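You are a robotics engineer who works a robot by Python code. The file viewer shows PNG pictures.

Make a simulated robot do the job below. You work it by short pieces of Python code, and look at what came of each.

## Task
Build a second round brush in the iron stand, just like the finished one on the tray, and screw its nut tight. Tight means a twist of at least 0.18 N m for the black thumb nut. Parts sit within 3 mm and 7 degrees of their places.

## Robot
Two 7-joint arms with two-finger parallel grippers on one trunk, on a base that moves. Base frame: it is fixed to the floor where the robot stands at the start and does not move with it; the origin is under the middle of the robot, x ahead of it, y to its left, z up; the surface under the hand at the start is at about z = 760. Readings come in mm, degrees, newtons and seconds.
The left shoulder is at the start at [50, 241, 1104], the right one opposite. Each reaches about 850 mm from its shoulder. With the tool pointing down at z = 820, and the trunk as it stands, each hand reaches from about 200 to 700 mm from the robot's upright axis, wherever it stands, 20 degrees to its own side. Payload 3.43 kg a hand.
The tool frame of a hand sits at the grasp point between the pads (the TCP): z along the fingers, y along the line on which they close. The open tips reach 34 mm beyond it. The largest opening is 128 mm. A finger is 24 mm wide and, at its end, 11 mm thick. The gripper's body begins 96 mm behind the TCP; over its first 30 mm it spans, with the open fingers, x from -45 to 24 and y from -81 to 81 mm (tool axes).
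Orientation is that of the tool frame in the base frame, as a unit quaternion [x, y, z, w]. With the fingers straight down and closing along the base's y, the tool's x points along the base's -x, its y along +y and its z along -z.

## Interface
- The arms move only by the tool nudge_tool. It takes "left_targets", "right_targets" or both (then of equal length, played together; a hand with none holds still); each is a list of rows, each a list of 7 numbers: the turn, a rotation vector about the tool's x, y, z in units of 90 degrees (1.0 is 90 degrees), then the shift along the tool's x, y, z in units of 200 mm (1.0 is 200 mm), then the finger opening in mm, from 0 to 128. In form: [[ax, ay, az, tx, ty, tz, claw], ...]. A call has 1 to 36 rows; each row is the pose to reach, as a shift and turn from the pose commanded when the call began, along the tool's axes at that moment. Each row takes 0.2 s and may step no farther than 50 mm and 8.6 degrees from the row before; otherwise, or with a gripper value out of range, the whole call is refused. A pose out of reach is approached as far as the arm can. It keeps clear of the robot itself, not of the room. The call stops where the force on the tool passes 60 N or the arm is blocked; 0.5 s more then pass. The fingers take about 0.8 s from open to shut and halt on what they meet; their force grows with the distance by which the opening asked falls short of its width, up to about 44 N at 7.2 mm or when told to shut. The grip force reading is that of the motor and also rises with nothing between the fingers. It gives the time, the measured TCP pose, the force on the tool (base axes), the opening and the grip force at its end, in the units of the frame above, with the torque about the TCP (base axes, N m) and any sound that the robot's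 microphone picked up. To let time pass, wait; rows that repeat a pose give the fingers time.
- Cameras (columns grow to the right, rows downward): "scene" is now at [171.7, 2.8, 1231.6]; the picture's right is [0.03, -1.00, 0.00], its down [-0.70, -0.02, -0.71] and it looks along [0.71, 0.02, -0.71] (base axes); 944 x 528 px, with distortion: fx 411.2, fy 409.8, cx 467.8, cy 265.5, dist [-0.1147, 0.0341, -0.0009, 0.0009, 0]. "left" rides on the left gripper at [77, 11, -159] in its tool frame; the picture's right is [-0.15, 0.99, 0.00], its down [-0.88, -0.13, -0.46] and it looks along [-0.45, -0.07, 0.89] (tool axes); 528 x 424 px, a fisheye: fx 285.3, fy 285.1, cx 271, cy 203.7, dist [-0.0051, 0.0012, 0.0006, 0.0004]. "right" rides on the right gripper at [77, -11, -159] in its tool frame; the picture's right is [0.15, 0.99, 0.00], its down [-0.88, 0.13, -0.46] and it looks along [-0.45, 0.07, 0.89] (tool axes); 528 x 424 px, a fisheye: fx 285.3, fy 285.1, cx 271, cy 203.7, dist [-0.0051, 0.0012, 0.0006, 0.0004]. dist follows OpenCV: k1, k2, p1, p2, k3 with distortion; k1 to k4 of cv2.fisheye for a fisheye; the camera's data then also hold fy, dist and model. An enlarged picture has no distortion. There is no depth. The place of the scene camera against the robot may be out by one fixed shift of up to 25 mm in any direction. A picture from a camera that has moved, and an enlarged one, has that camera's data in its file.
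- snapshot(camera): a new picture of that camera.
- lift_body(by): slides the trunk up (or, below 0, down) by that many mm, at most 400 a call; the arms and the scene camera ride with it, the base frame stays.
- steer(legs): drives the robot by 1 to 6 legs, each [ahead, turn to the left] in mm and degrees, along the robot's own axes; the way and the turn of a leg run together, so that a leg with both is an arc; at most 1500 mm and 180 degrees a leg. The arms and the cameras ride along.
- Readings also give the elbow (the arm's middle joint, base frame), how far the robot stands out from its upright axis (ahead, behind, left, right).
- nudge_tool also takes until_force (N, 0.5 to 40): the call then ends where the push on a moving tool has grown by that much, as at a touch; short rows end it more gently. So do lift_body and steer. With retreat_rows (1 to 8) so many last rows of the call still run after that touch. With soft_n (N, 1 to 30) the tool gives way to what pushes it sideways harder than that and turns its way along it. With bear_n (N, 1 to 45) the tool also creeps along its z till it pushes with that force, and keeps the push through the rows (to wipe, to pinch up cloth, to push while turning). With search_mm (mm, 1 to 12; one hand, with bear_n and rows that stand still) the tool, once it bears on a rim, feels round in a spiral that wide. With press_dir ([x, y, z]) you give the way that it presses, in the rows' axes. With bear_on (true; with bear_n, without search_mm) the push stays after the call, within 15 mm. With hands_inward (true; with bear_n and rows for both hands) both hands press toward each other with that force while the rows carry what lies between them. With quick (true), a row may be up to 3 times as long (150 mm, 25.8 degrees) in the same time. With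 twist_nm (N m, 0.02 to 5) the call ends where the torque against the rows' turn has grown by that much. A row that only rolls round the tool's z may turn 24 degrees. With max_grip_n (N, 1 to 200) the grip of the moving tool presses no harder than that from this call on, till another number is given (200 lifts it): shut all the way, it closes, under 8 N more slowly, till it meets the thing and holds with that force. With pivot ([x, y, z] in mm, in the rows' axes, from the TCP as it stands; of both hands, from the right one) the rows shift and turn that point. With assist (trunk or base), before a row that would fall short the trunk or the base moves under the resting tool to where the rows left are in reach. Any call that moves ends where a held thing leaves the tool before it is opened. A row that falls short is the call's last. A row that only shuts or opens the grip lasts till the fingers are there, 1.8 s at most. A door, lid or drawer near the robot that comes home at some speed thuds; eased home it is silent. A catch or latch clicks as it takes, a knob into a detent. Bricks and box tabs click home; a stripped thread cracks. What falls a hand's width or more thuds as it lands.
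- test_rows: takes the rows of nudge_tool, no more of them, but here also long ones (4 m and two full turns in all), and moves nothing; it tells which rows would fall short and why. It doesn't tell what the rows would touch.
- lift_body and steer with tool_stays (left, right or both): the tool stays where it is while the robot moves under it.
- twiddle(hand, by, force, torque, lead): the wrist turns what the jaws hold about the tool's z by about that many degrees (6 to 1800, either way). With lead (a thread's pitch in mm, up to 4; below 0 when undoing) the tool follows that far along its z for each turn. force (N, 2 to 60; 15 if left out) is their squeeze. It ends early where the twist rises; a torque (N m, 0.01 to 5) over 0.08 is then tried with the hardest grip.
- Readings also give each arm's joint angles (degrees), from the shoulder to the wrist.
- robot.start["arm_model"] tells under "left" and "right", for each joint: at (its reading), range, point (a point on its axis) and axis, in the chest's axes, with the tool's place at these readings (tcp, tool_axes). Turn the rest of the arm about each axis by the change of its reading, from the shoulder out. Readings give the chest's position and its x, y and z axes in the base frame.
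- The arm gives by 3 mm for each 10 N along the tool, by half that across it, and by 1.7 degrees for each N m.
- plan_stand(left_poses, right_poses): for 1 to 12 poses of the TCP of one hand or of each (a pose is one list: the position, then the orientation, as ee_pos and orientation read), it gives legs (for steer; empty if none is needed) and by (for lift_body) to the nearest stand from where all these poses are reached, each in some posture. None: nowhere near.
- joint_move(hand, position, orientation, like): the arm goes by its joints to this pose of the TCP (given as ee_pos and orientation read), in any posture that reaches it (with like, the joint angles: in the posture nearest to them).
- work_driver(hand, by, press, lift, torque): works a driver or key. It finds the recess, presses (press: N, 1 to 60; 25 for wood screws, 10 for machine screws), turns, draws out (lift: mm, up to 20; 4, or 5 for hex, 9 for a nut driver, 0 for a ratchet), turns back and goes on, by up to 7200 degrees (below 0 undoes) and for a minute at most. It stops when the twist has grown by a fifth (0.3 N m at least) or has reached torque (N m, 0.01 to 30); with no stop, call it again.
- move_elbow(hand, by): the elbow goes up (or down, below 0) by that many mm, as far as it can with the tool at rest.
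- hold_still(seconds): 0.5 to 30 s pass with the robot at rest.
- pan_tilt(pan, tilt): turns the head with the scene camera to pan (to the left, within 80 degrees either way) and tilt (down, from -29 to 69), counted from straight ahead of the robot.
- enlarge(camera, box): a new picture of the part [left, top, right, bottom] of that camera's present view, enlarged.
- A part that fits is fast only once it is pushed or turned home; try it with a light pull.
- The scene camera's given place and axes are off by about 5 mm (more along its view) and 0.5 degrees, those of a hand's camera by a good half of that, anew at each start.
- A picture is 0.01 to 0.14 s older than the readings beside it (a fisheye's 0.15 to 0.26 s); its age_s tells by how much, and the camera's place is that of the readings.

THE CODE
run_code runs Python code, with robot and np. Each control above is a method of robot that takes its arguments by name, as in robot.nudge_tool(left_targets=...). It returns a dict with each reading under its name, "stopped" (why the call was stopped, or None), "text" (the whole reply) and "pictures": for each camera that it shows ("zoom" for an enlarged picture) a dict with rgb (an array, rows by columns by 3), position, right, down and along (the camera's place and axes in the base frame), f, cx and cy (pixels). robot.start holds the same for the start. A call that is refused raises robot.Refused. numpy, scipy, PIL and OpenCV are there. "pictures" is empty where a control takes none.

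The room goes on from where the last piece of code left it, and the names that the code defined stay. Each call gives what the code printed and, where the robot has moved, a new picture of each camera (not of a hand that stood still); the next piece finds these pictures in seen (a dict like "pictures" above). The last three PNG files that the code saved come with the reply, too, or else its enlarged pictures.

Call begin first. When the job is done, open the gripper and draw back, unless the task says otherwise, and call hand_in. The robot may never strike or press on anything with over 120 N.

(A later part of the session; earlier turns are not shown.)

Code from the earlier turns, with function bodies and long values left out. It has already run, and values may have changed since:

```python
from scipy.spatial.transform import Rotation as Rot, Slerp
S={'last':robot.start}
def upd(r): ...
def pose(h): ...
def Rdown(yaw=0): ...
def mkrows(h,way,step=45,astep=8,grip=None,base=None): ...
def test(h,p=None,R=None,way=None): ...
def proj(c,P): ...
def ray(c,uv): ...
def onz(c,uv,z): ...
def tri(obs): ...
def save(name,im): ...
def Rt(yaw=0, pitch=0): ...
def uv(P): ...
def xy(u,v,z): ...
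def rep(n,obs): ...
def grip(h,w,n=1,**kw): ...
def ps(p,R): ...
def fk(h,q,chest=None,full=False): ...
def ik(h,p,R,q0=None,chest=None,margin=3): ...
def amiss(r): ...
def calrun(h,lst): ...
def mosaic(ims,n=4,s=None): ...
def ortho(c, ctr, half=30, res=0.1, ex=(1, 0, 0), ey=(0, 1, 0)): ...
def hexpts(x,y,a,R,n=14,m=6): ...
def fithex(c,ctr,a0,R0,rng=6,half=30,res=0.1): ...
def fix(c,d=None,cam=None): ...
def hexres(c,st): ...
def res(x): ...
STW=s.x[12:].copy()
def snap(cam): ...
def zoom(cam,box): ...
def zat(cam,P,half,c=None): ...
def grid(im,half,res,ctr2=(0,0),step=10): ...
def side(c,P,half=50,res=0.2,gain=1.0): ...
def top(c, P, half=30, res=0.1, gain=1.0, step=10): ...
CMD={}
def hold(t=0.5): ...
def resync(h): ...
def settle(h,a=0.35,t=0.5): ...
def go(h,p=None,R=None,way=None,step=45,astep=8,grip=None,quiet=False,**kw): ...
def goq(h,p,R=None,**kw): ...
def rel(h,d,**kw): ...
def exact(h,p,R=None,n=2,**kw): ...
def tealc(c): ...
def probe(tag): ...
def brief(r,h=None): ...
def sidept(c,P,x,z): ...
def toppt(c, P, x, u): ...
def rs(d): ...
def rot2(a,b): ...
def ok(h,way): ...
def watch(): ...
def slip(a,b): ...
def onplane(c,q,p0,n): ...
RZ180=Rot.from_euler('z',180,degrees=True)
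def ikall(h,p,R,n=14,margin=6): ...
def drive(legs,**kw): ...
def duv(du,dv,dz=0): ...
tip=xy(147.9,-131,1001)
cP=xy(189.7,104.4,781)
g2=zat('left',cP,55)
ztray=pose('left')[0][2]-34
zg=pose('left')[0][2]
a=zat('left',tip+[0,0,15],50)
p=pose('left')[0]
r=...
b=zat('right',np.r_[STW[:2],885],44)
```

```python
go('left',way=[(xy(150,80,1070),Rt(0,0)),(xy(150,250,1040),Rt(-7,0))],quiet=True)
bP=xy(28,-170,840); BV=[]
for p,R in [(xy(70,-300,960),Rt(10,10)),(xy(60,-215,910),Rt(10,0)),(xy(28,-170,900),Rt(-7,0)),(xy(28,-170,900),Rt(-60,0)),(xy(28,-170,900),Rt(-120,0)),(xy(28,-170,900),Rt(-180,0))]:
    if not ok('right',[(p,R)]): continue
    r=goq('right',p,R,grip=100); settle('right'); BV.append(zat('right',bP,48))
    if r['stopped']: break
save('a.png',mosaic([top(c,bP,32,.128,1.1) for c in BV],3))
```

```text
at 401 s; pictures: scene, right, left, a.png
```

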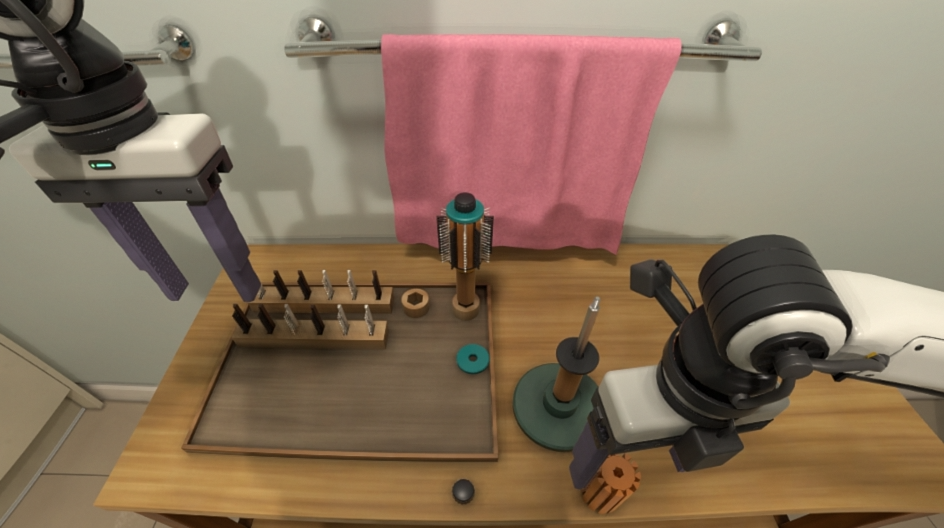

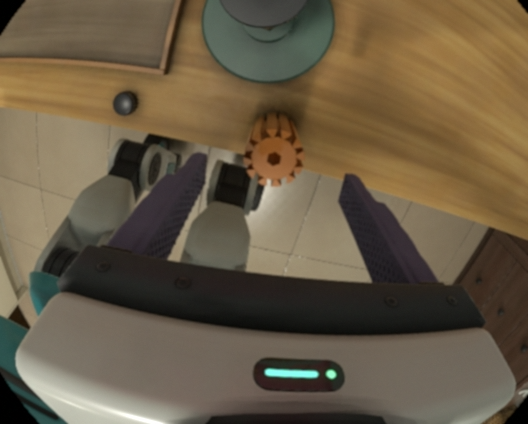

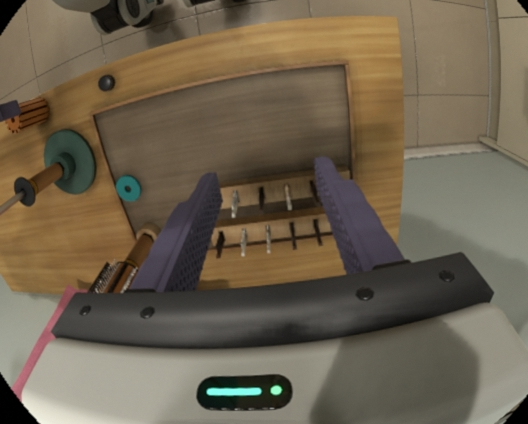

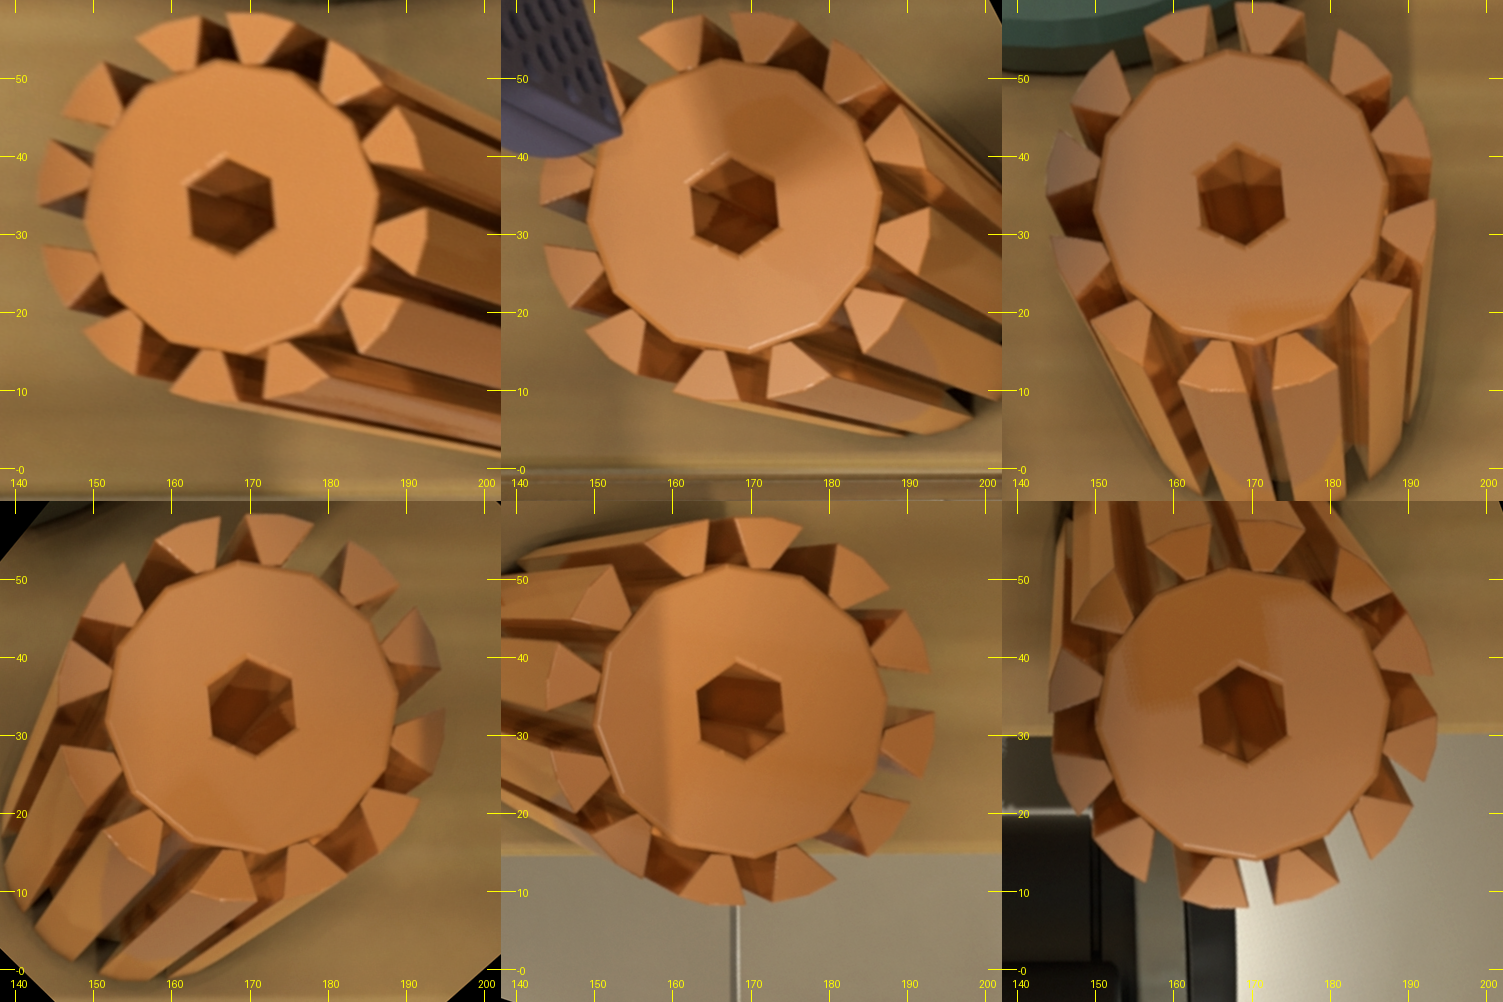

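```python
bP=xy(33.6,-168.5,840)
for c in BV: print(fithex(c,bP,-2,6.4,rng=3)[0])
go('right',way=[(xy(25,-200,950),Rt(-180,0)),(None,Rt(-90,0)),(np.r_[bP[:2],930],Rt(-2,0))],quiet=True,grip=72)
exact('right',np.r_[bP[:2],842],Rt(-2,0),step=10,until_force=4); print(settle('right'))
grip('right',0)
rel('right',[0,0,20],step=5)
p=pose('right')[0]; bz=zat('right',p,55); x,_,im=fithex(bz,p-[0,0,2],-2,6.4,rng=3); print(x); save('a.png',im)
```

```text
[ 0.15  0.93 -1.92  6.07]
[ 0.09  0.69 -1.99  6.17]
[ 1.24 -0.18 -1.4   6.19]
[-0.15 -1.67 -1.1   6.18]
[-0.49 -0.08 -1.2   6.23]
[-0.96 -0.15 -1.39  6.24]
(array([ 0.33, -0.13,  0.6 ]), array([-0.11,  0.  ,  0.05]))
right uvz [  33.8 -168.6  842.6] yaw -1.9 z [-0.0, -0.002, -1.0] F [-0.24, -0.09, 0.58] T [0.05, 0.03, -0.01] w 48.3 g 44.3 |  
right uvz [  35.2 -168.3  864. ] yaw -1.9 z [0.0, 0.0, -1.0] F [0.8, -0.8, -1.4] T [0.0, 0.02, 0.02] w 48.3 g 44.1 |  
[-0.7  -0.3  -0.71  6.15]
at 414 s; pictures: scene, right, a.png
```

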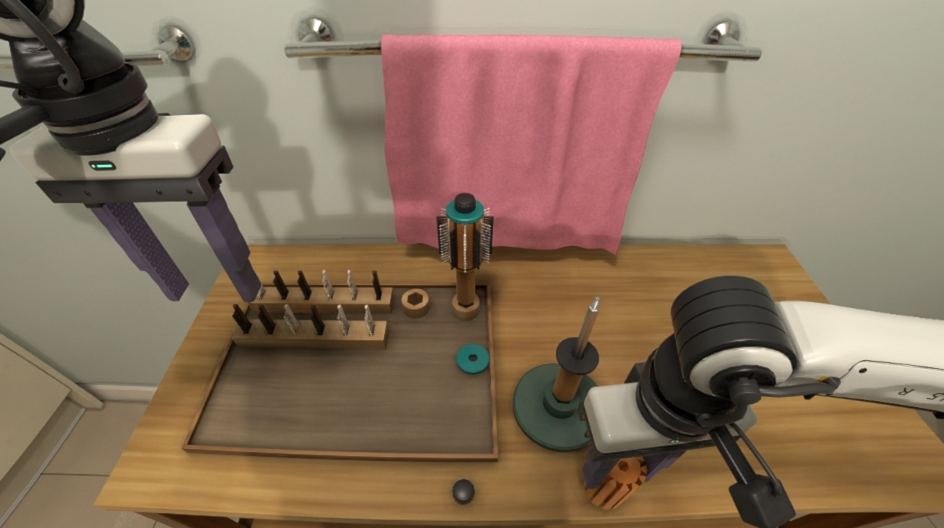

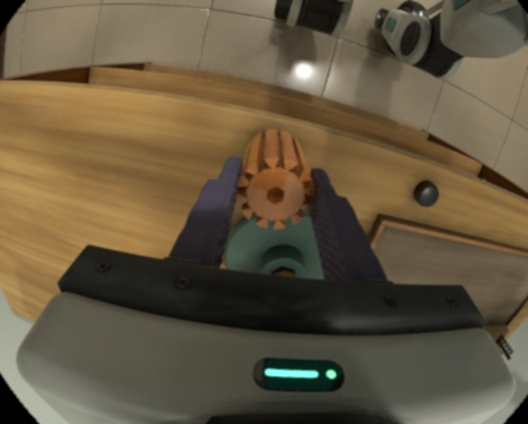

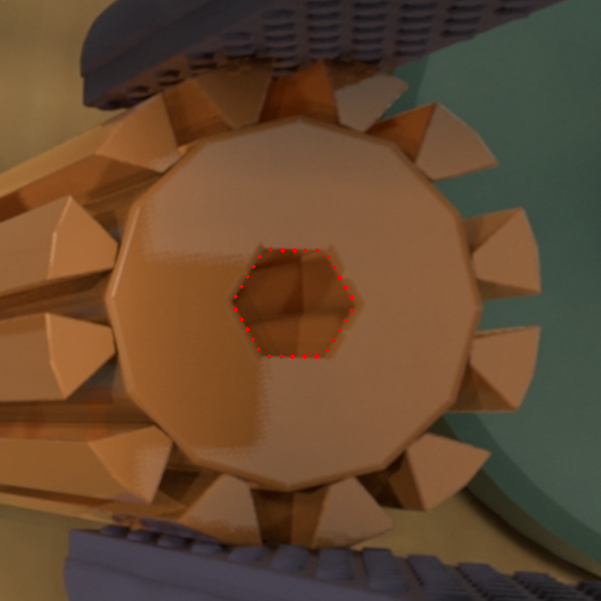

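```python
tip=xy(148.7,-131.2,1001)
way=[(xy(40,-175,1105),None),(tip+[0,0,104],Rt(15.7,0))]
assert ok('right',way+[(tip+[0,0,-25],None)])
go('right',way=way,quiet=True,step=30)
exact('right',tip+[0,0,90],Rt(15.7,0),until_force=3); print(settle('right'))
wl=[(xy(190,60,985),Rt(-40,55))]
if ok('left',wl): go('left',way=wl,grip=128)
a=zat('right',tip+[0,0,30],60); b=zat('left',tip+[0,0,30],50); sc=zat('scene',tip+[0,0,20],50)
save('a.png',np.hstack([side(a,tip+[0,0,15],40,.16,1.3),side(b,tip+[0,0,15],40,.16,1.3),side(sc,tip+[0,0,15],40,.16,1.3)])); print(uv(a['position']),uv(b['position']),uv(sc['position']))
```

```text
(array([ 2.54, -0.72, -1.1 ]), array([-0.03,  0.23,  0.04]))
left uvz [189.4  58.4 984.4] yaw -40.3 z [0.624, -0.531, -0.574] F [-0.1, 1.0, -0.1] T [0.02, 0.03, -0.01] w 128.0 g 0.0 |  
[  84.47 -174.58 1252.25] [  52.84  162.18 1010.33] [-109.46   -2.7  1310.06]
at 422 s; pictures: scene, right, left, a.png
```

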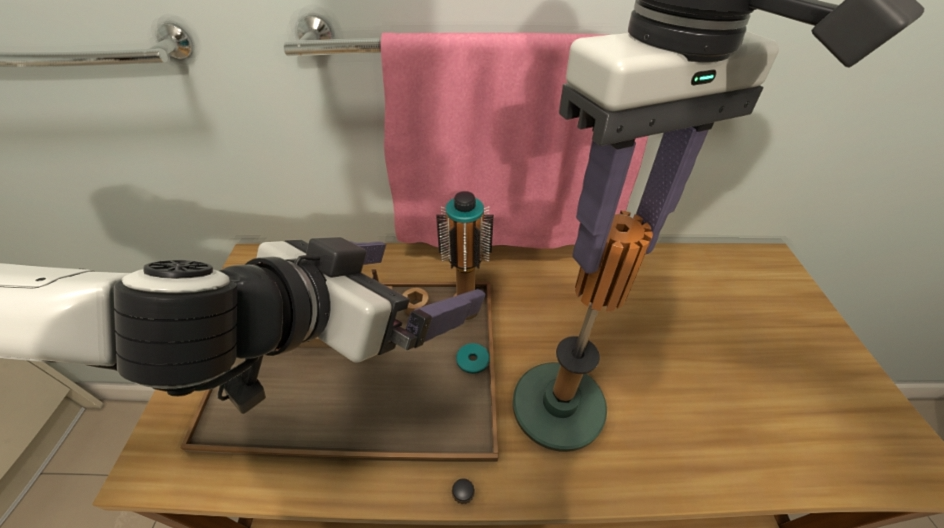

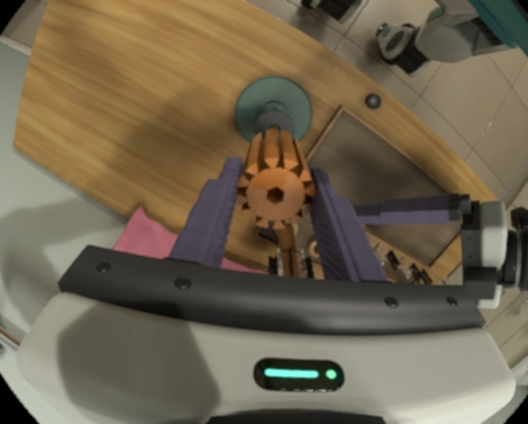

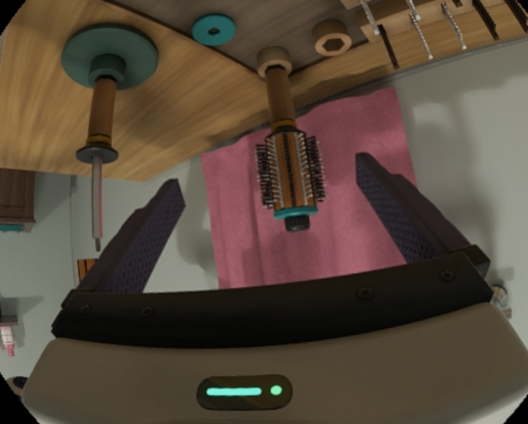

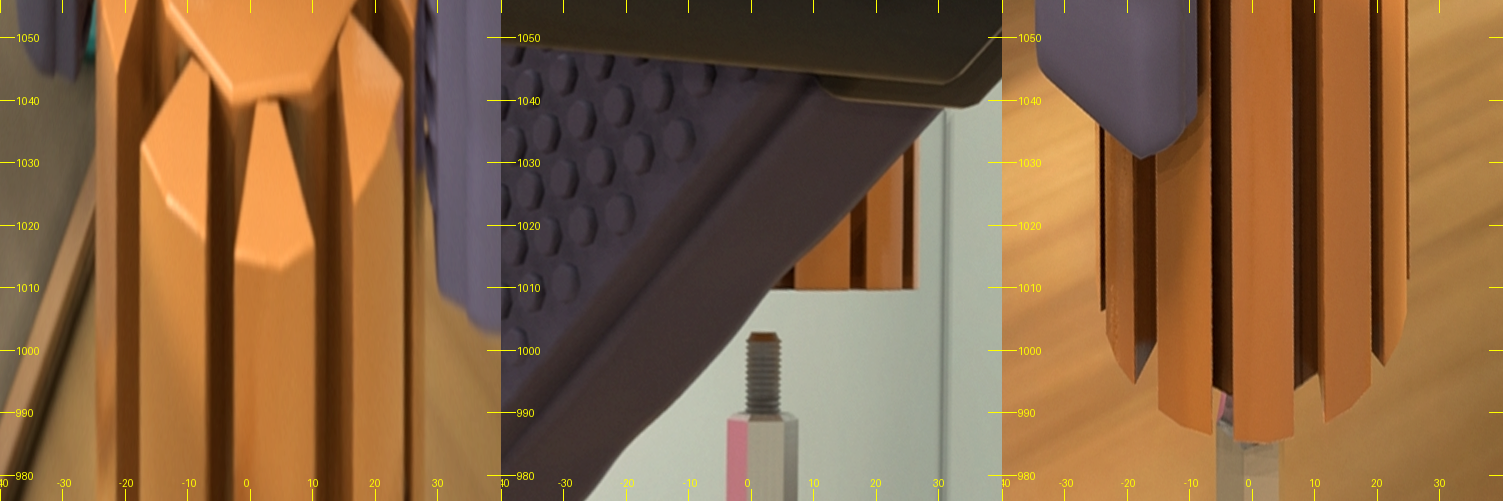

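```python
r=rel('right',duv(-0.3,0.5,-40),step=2,until_force=4)
if not r['stopped']: r=go('right',np.r_[CMD['right'][0][:2],992],step=4,until_force=4)
if not r['stopped']: r=rel('right',[0,0,-16],step=1.5,until_force=4)
b=zat('left',np.r_[tip[:2],920],50); save('a.png',side(b,np.r_[tip[:2],920],50,.16,1.3))
```

```text
right uvz [ 147.9 -130.4 1050.9] yaw 15.7 z [-0.004, -0.001, -1.0] F [-0.5, -1.2, -1.4] T [0.0, 0.03, 0.03] w 48.3 g 44.0 |  
right uvz [ 149.7 -130.9  992.8] yaw 15.7 z [-0.004, -0.001, -1.0] F [0.4, -0.4, -0.9] T [0.0, 0.01, -0.01] w 48.3 g 44.1 |  
right uvz [ 149.3 -131.1  983. ] yaw 15.7 z [-0.004, -0.001, -1.0] F [0.3, 0.8, 0.8] T [0.0, 0.02, 0.01] w 48.3 g 44.1 | stopped in row 9 (right hand): the force on the tool changed by as much as was asked
at 432 s; pictures: scene, right, a.png
```

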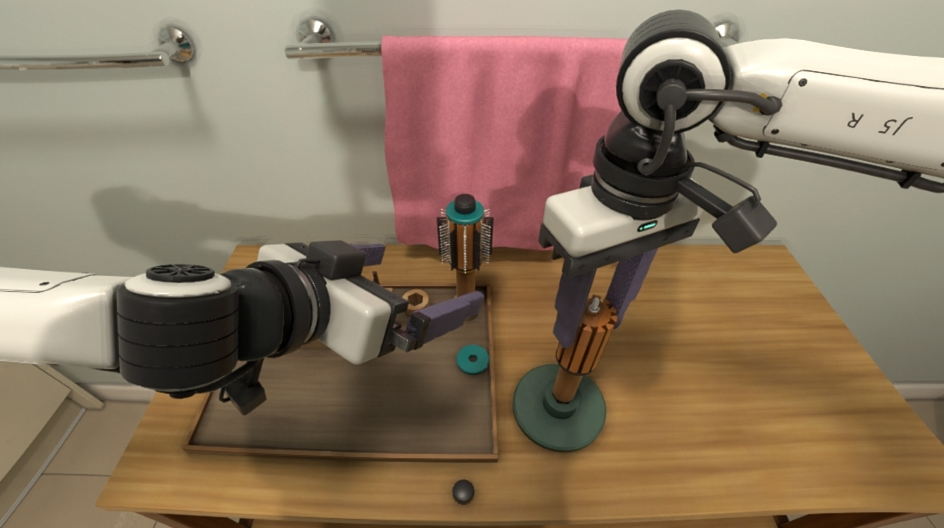

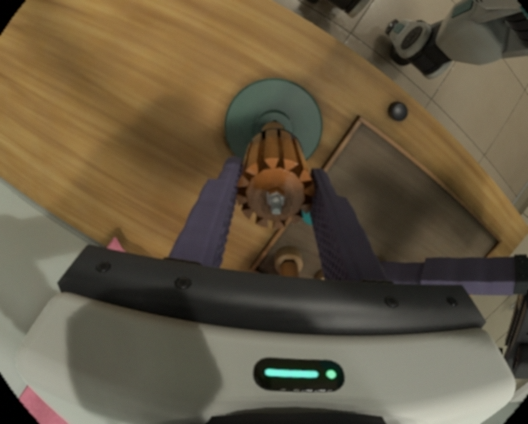

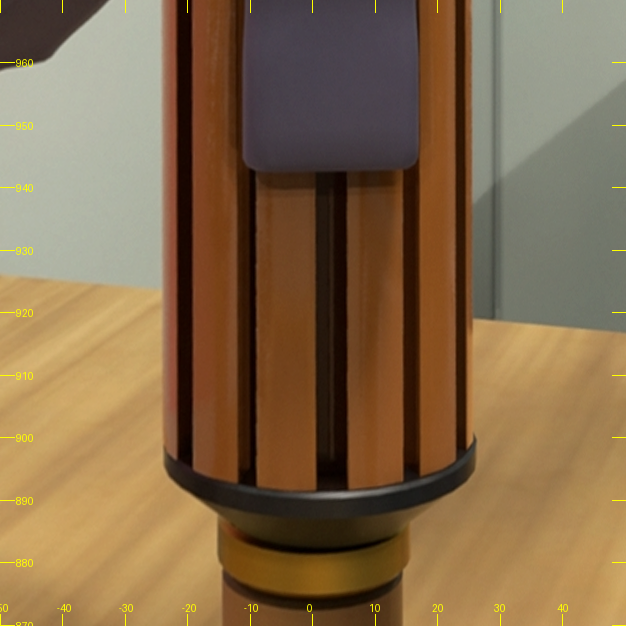

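```python
grip('right',72); rel('right',[0,0,85],quiet=True)
BV2=[zat('right',np.r_[tip[:2],980],44)]
go('right',xy(150,-330,1060),Rt(10,10),quiet=True); BV2.append(zat('right',np.r_[tip[:2],980],44))
go('left',way=[(xy(190,150,985),Rt(-20,40)),(xy(185,190,880),Rt(-7,45))],quiet=True)
cl=snap('left')
R1s=[zat('left',xy(275,v,830),50,cl) for v in (140,180,220)]
save('a.png',np.hstack([side(c,xy(275,v,825),50,.2,1.3) for c,v in zip(R1s,(140,180,220))]))
save('b.png',np.hstack([top(c,np.r_[tip[:2],980.4],32,.128) for c in BV2]))
```

```text
right uvz [ 149.2 -131.1  982.9] yaw 15.7 z [-0.004, -0.001, -1.0] F [-0.33, 0.05, -0.08] T [-0.01, 0.01, 0.01] w 71.5 g 0.0 |
at 437 s; pictures: scene, right, left, a.png, b.png
```

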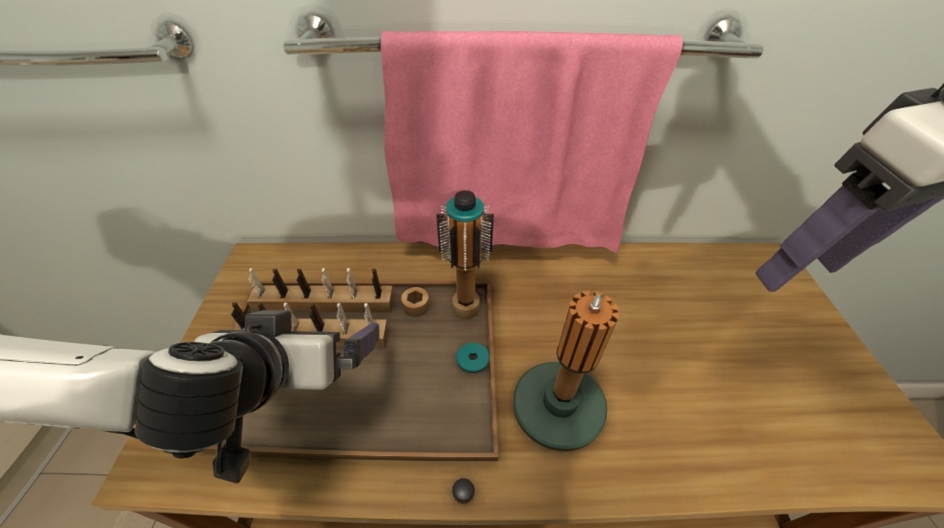

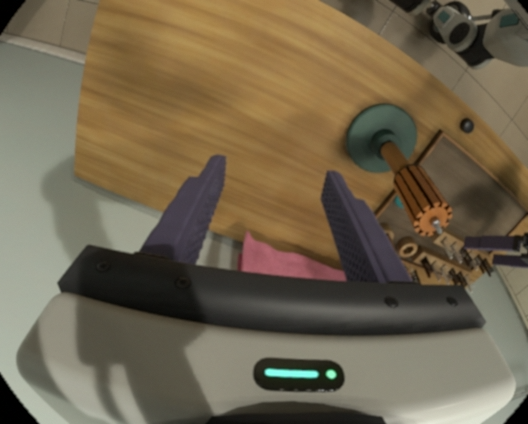

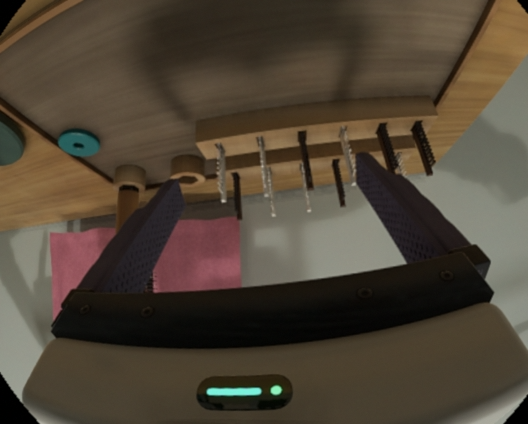

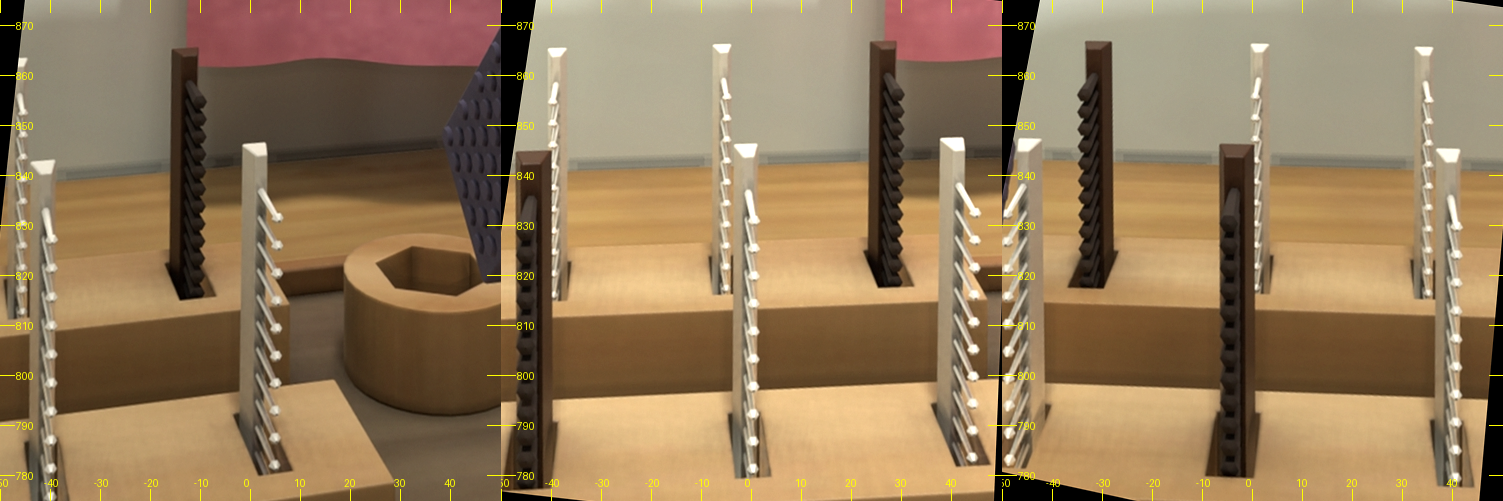

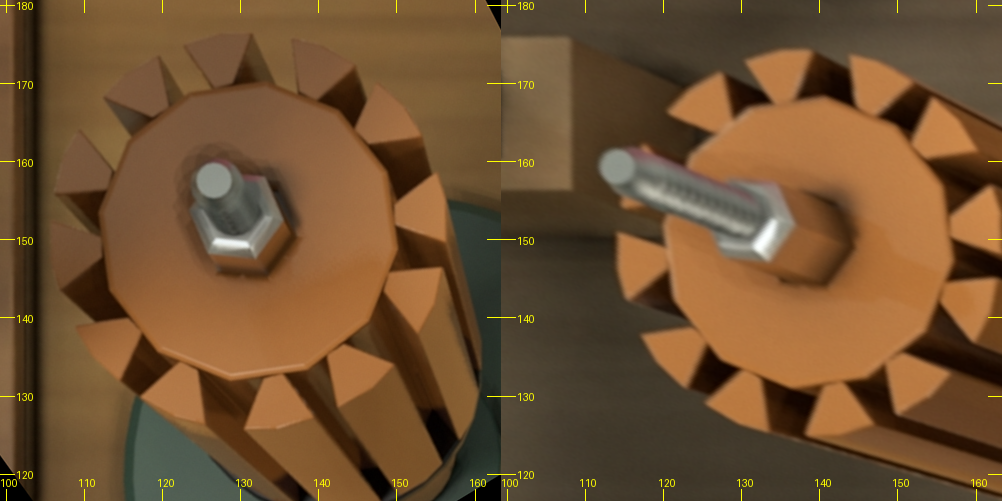

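```python
camT={h:pose(h)[1].inv().apply(snap(h)['position']-pose(h)[0]) for h in ('left','right')}; print(camT)
def over(h,P,yaw,z):
    R=Rt(yaw,0); p=np.array(P)-R.apply(camT[h]); p[2]=z; return p,R
SV=[]
for v in (180,220):
    p,R=over('left',xy(272,v,0),-7,900); p=p
    go('left',way=[(xy(200,v,930),Rt(-7,10)),(p,R)] if v==180 else [(p,R)],quiet=True); settle('left',t=1)
    SV.append(zat('left',xy(272,v,846),44))
go('left',way=[(xy(200,180,1070),None),over('left',tip,16.7,1070),over('left',tip,16.7,985)],quiet=True); settle('left',t=1)
BT=zat('left',np.r_[tip[:2],980],52)
save('a.png',np.hstack([top(c,xy(268,v,846),15,.06,g,step=5) for c,v,g in zip(SV,(180,220),(1,1.6))]))
save('b.png',top(BT,np.r_[tip[:2],980.4],28,.056,step=5))
```

```text
{'left': array([  76.2 ,   11.68, -155.78]), 'right': array([  76.69,  -13.47, -159.16])}
at 447 s; pictures: scene, left, a.png, b.png
```

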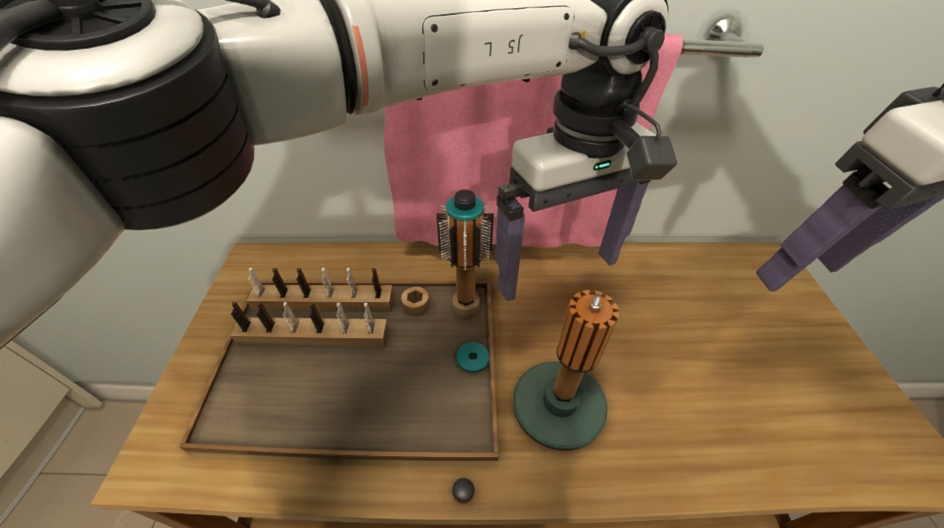

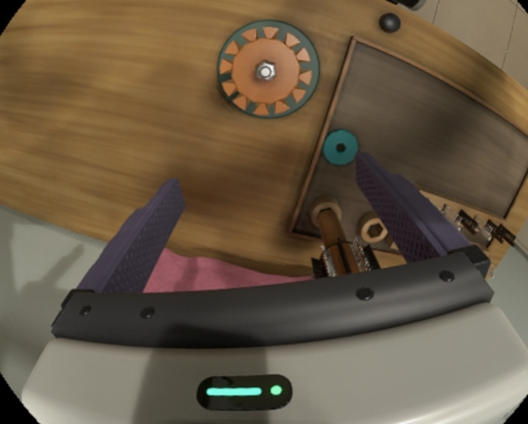

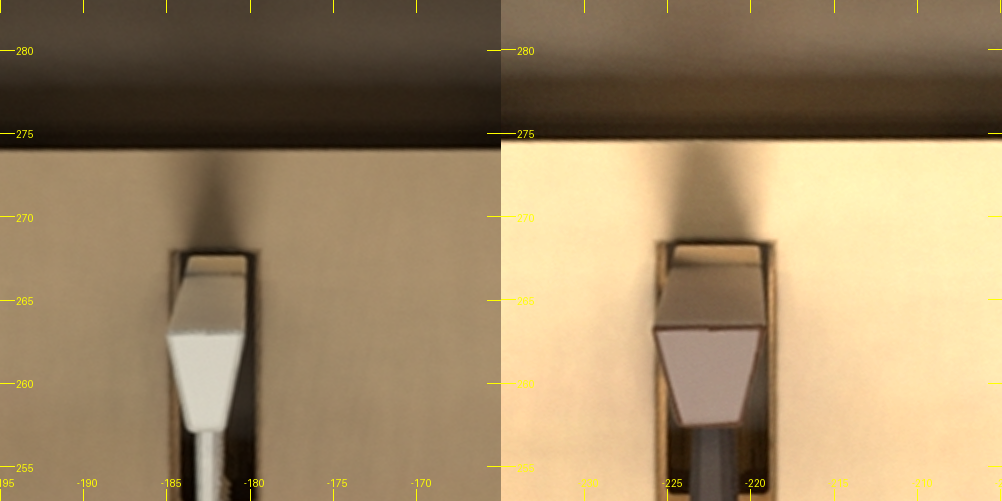

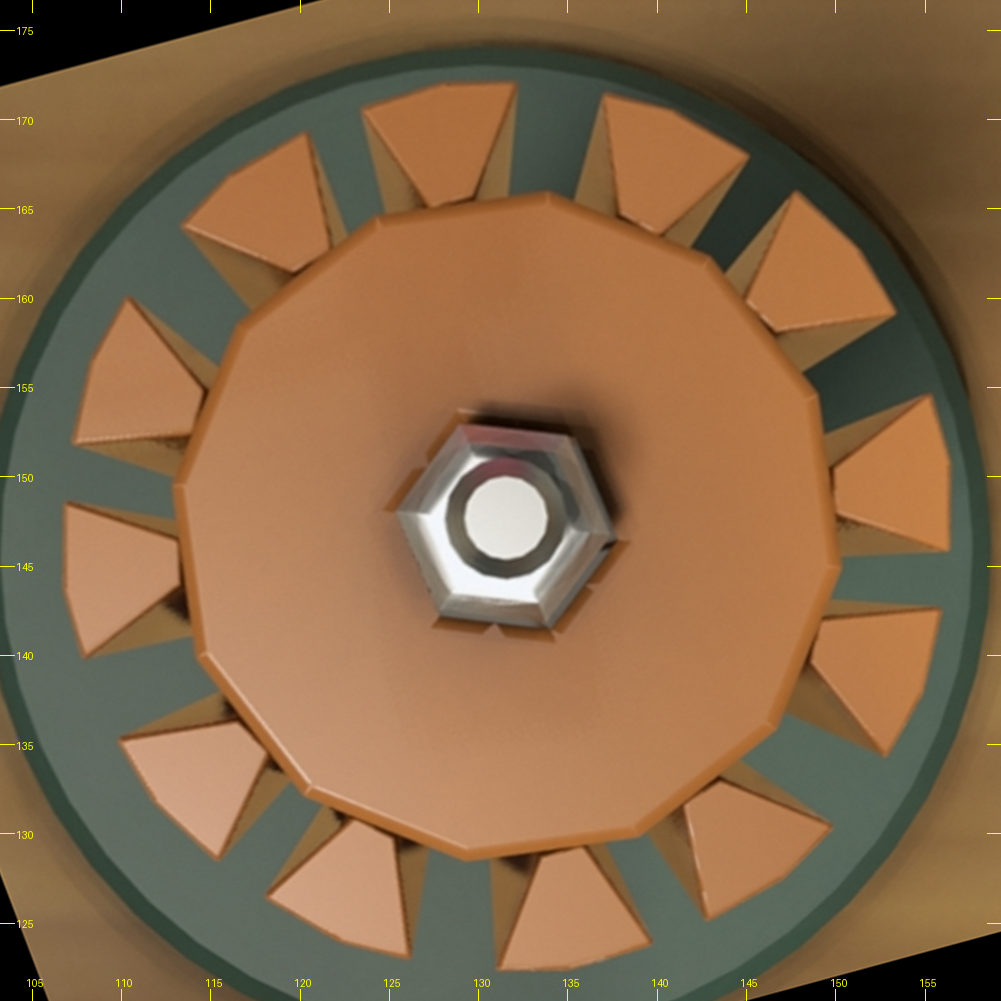

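```python
RK=Rt(173,0)
go('left',way=[(CMD['left'][0]+[0,0,90],None),(xy(180,120,1075),Rt(90,0))],quiet=True,grip=22)
way=[(xy(230,143,1000),RK),(xy(260.3,142.6,915),RK)]
assert ok('left',way)
go('left',way=way,quiet=True); print(settle('left',t=1))
cl=snap('left')
k1=zat('left',xy(260,142.6,848),44,cl); k2=zat('left',xy(310,142.6,848),44,cl)
save('a.png',np.hstack([top(k1,xy(260,142.6,848.5),15,.06,step=5),top(k2,xy(310,142.6,848.5),15,.06,1.5,step=5)])); print(S['last']['left_joint angles'])
```

```text
(array([-0.5 , -0.38,  0.1 ]), array([ 0.01,  0.11, -0.22]))
[100.1, 23.5, -114.2, 77.0, -75.8, 72.8, 49.1]
at 454 s; pictures: scene, left, a.png
```

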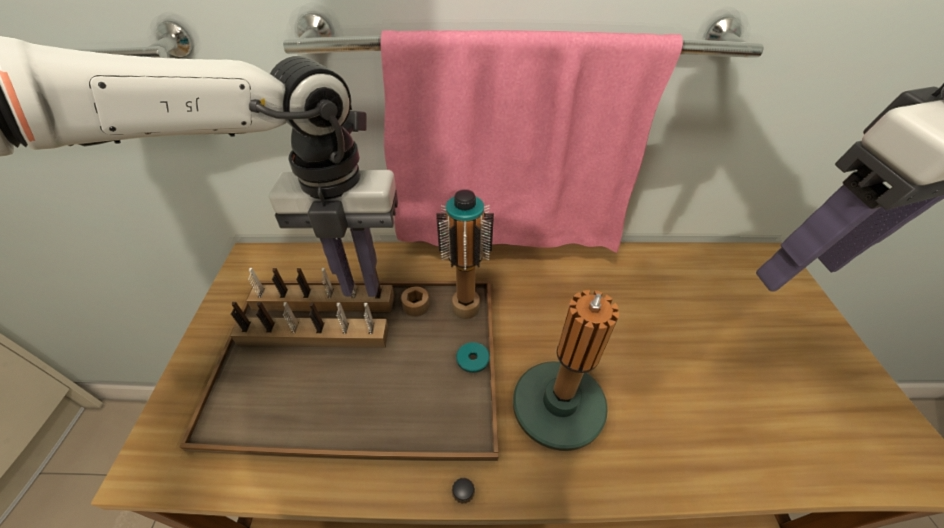

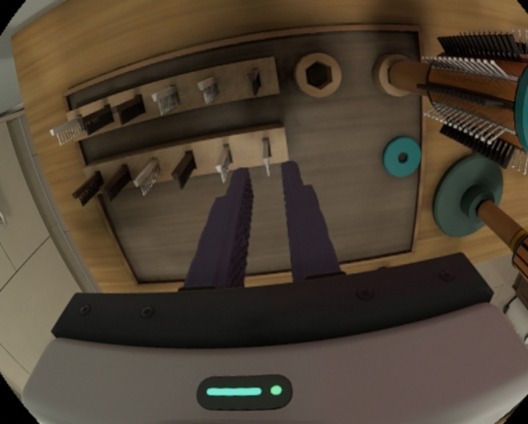

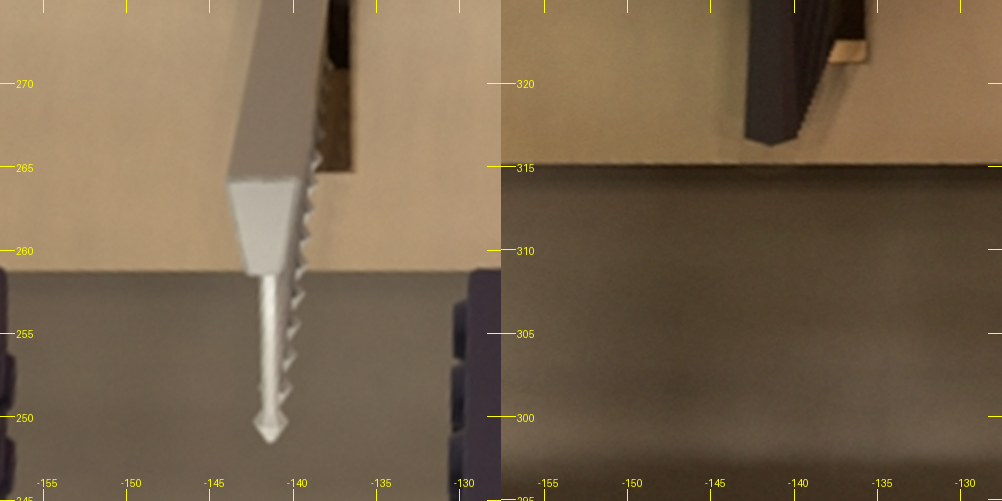

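```python
ZG=868.5
exact('left',xy(261.3,141.9,ZG),RK,step=8,until_force=3); print(settle('left'))
grip('left',0,max_grip_n=25)
rel('left',[0,0,40],step=4,until_force=5)
rel('left',[0,0,55],quiet=True); settle('left',t=1)
p,R=pose('left')
k=zat('left',p+R.apply([0,0,60]),44)
save('a.png',k['rgb']); 
def toolview(c,z,half=12,res=.04,gain=1.0,ctr=(0,0),h='left'):
    p,R=c['hand'][h]; M=R.as_matrix()
    # right = tool y, up = tool x
    return grid(np.clip(ortho(c,p+M@[ctr[0],ctr[1],z],half,res,M[:,1],M[:,0])*float(gain),0,255).astype('u1'),half,res,(ctr[1],ctr[0]),2)
save('b.png',np.hstack([toolview(k,20),toolview(k,100)]))
```

```text
(array([-1.21,  0.33,  0.5 ]), array([ 0.01,  0.11, -0.22]))
left uvz [260.1 142.2 869. ] yaw 173.2 z [-0.002, 0.0, -1.0] F [0.24, 0.05, -0.13] T [-0.03, 0.0, 0.01] w 3.8 g 19.0 |  
left uvz [260.4 142.7 909.4] yaw 173.2 z [-0.002, 0.0, -1.0] F [-0.7, -0.1, -0.7] T [-0.04, 0.0, -0.01] w 3.6 g 26.7 |
at 463 s; pictures: scene, left, a.png, b.png
```

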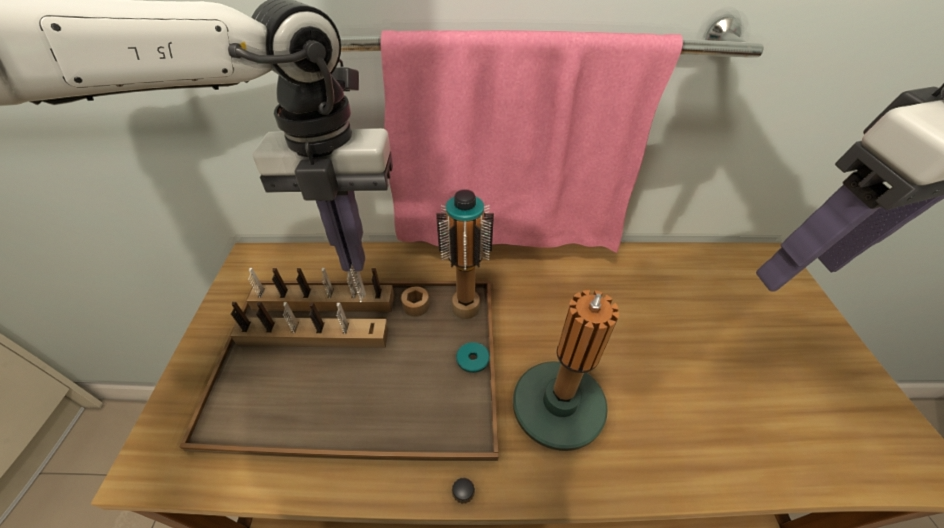

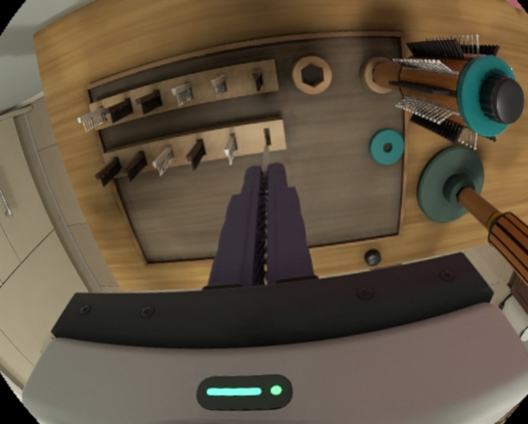

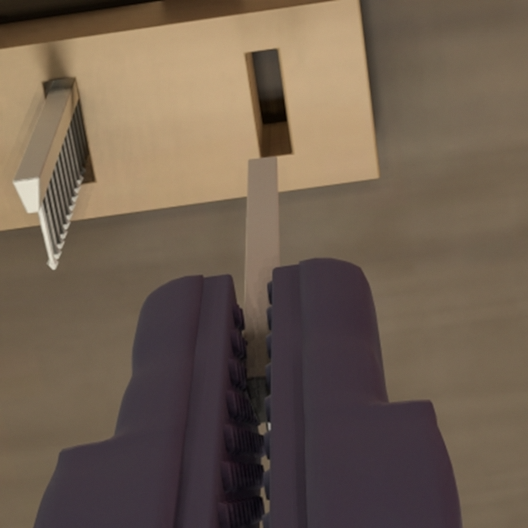

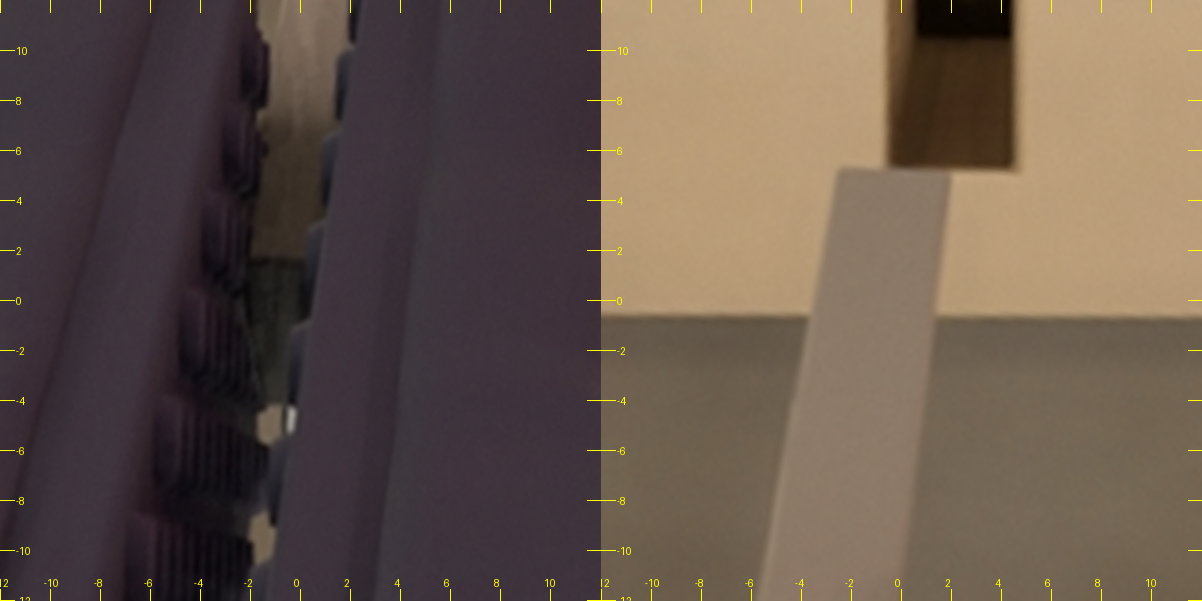

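```python
R1=Rt(20,40); Rob=Rt(75,88)*RZ180
way=[(xy(190,-380,1040),R1),(None,R1*Rot.from_euler('z',90,degrees=True)),(None,R1*RZ180)]
way2=[(xy(140,-300,960),Rob),(xy(140,-255,935),Rob)]
assert ok('right',way+way2)
go('right',way=way,quiet=True,grip=128); go('right',way=way2,step=25); print(S['last']['right_joint angles'],uv(np.array(S['last']['right_elbow'])))
BC=xy(147.5,-131.5,980.4); TH0=16.0
def slotpose(th,zb,r=19.3,xb=5.2,yb=-0.3,zl=100):
    R=Rt(th,0); e=np.array([np.cos(np.radians(th)),np.sin(np.radians(th)),0])
    return BC+r*e+[0,0,zb]-R.apply([xb,yb,zl]),R
p,R=slotpose(TH0,35)
way=[(xy(200,120,1120),Rt(120,0)),(p,R)]
assert ok('left',way)
go('left',way=way,quiet=True)
p,R=slotpose(TH0,8); exact('left',p,R,until_force=3); print(settle('left',t=1))
a=zat('left',BC+[10,3,0],44); b=zat('right',BC+[20,5,45],65)
save('a.png',np.hstack([top(a,BC,30,.08,step=5),side(b,BC+[20,5,45],60,.16,1.2)])); print(uv(b['position']),uv(pose('left')[0]))
```

```text
right hand would fall short: row 3, 4 (row 3: joint 7 at its end (1 is at the shoulder); short by 21.0 mm and 9.0 degrees; another posture of the arm reaches the last pose; with assist the robot looks for a place from which the rows are in reach)
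Traceback (most recent call last):
  File "code74", line 5, in <module>
    assert ok('right',way+way2)
           ~~^^^^^^^^^^^^^^^^^^
AssertionError
at 463 s; pictures: scene
```

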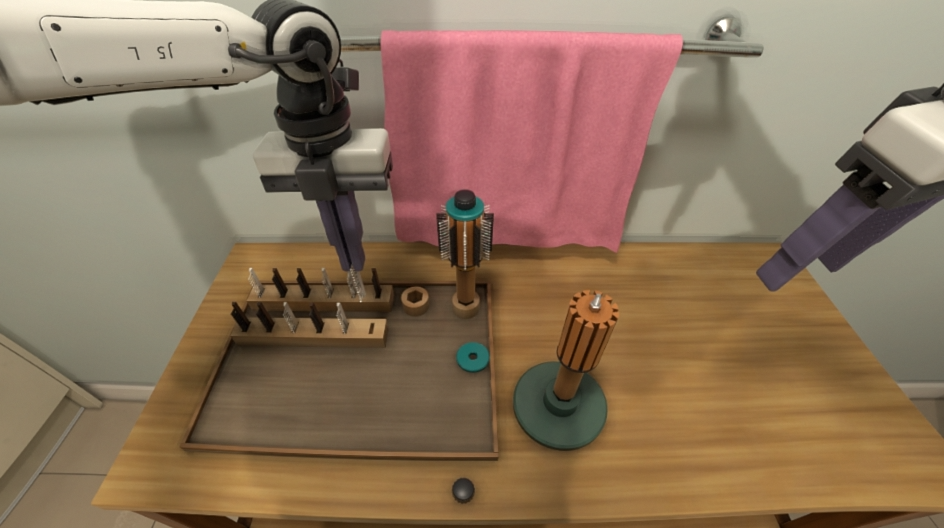

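```python
R1=Rt(0,15)
way=[(xy(170,-380,1040),R1),(None,R1*Rot.from_euler('z',90,degrees=True)),(None,R1*RZ180)]
way2=[(xy(170,-340,1000),Rt(50,55)*RZ180),(xy(140,-300,960),Rob),(xy(140,-255,935),Rob)]
assert ok('right',way+way2)
go('right',way=way,quiet=True,grip=128); go('right',way=way2,step=25); print(S['last']['right_joint angles'],uv(np.array(S['last']['right_elbow'])))
BC=xy(147.5,-131.5,980.4); TH0=16.0
def slotpose(th,zb,r=19.3,xb=5.2,yb=-0.3,zl=100):
    R=Rt(th,0); e=np.array([np.cos(np.radians(th)),np.sin(np.radians(th)),0])
    return BC+r*e+[0,0,zb]-R.apply([xb,yb,zl]),R
p,R=slotpose(TH0,35)
way=[(xy(200,120,1120),Rt(120,0)),(p,R)]
assert ok('left',way)
go('left',way=way,quiet=True)
p,R=slotpose(TH0,8); exact('left',p,R,until_force=3); print(settle('left',t=1))
a=zat('left',BC+[10,3,0],44); b=zat('right',BC+[20,5,45],65)
save('a.png',np.hstack([top(a,BC,30,.08,step=5),side(b,BC+[20,5,45],60,.16,1.2)])); print(uv(b['position']),uv(pose('left')[0]))
```

```text
right hand would fall short: row 14, 15, 16 (row 14: joint 7 at its end (1 is at the shoulder); short by 2.0 mm and 161.0 degrees; another posture of the arm reaches the last pose; with assist the robot looks for a place from which the rows are in reach)
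Traceback (most recent call last):
  File "code75", line 5, in <module>
    assert ok('right',way+way2)
           ~~^^^^^^^^^^^^^^^^^^
AssertionError
at 463 s; pictures: scene
```

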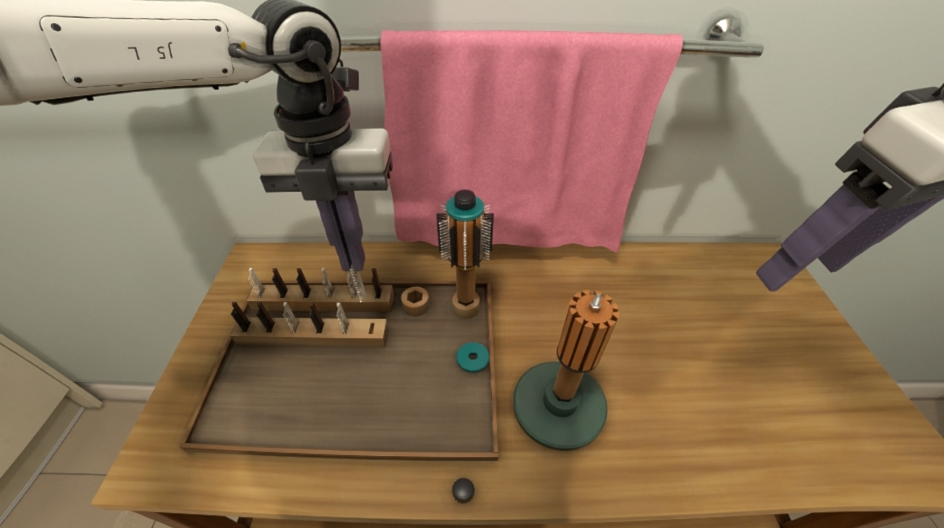

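```python
_mk=mkrows
def mkrows(h,way,step=45,astep=8,grip=None,base=None):
    rows=_mk(h,way,step,astep,grip,base); prev=np.zeros(3)
    for r in rows:
        v=np.array(r[:3]); n=np.linalg.norm(v)
        if n>1e-6:
            w=v*(n-4)/n
            if np.linalg.norm(w-prev)<np.linalg.norm(v-prev): v=w
        r[:3]=[float(x) for x in v]; prev=v
    return rows
way=[(xy(170,-380,1040),R1),(None,R1*Rot.from_euler('z',80,degrees=True)),(None,R1*Rot.from_euler('z',160,degrees=True))]
assert ok('right',way)
go('right',way=way,quiet=True,grip=128)
assert ok('right',way2)
go('right',way=way2,step=25); print(S['last']['right_joint angles'],uv(np.array(S['last']['right_elbow'])))
BC=xy(147.5,-131.5,980.4); TH0=16.0
def slotpose(th,zb,r=19.3,xb=5.2,yb=-0.3,zl=100):
    R=Rt(th,0); e=np.array([np.cos(np.radians(th)),np.sin(np.radians(th)),0])
    return BC+r*e+[0,0,zb]-R.apply([xb,yb,zl]),R
p,R=slotpose(TH0,35)
way=[(xy(200,120,1120),Rt(120,0)),(p,R)]
assert ok('left',way)
go('left',way=way,quiet=True)
p,R=slotpose(TH0,8); exact('left',p,R,until_force=3); print(settle('left',t=1))
a=zat('left',BC+[10,3,0],44); b=zat('right',BC+[20,5,45],65)
save('a.png',np.hstack([top(a,BC,30,.08,step=5),side(b,BC+[20,5,45],60,.16,1.2)])); print(uv(b['position']),uv(pose('left')[0]))
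```

```text
right uvz [ 141.2 -255.1  933.9] yaw -105.1 z [0.26, 0.965, -0.032] F [-0.4, 0.3, 0.0] T [-0.02, 0.0, 0.01] w 127.5 g 0.0 |  
[57.5, 68.9, -97.1, 79.5, 6.6, 72.2, -130.7] [-123.36 -521.19 1129.2 ]
(array([-0.9 , -1.51, -0.3 ]), array([-0.02,  0.11,  0.1 ]))
[ 104.82 -410.68 1017.22] [ 169.22 -123.26 1088.1 ]
at 480 s; pictures: scene, right, left, a.png
```

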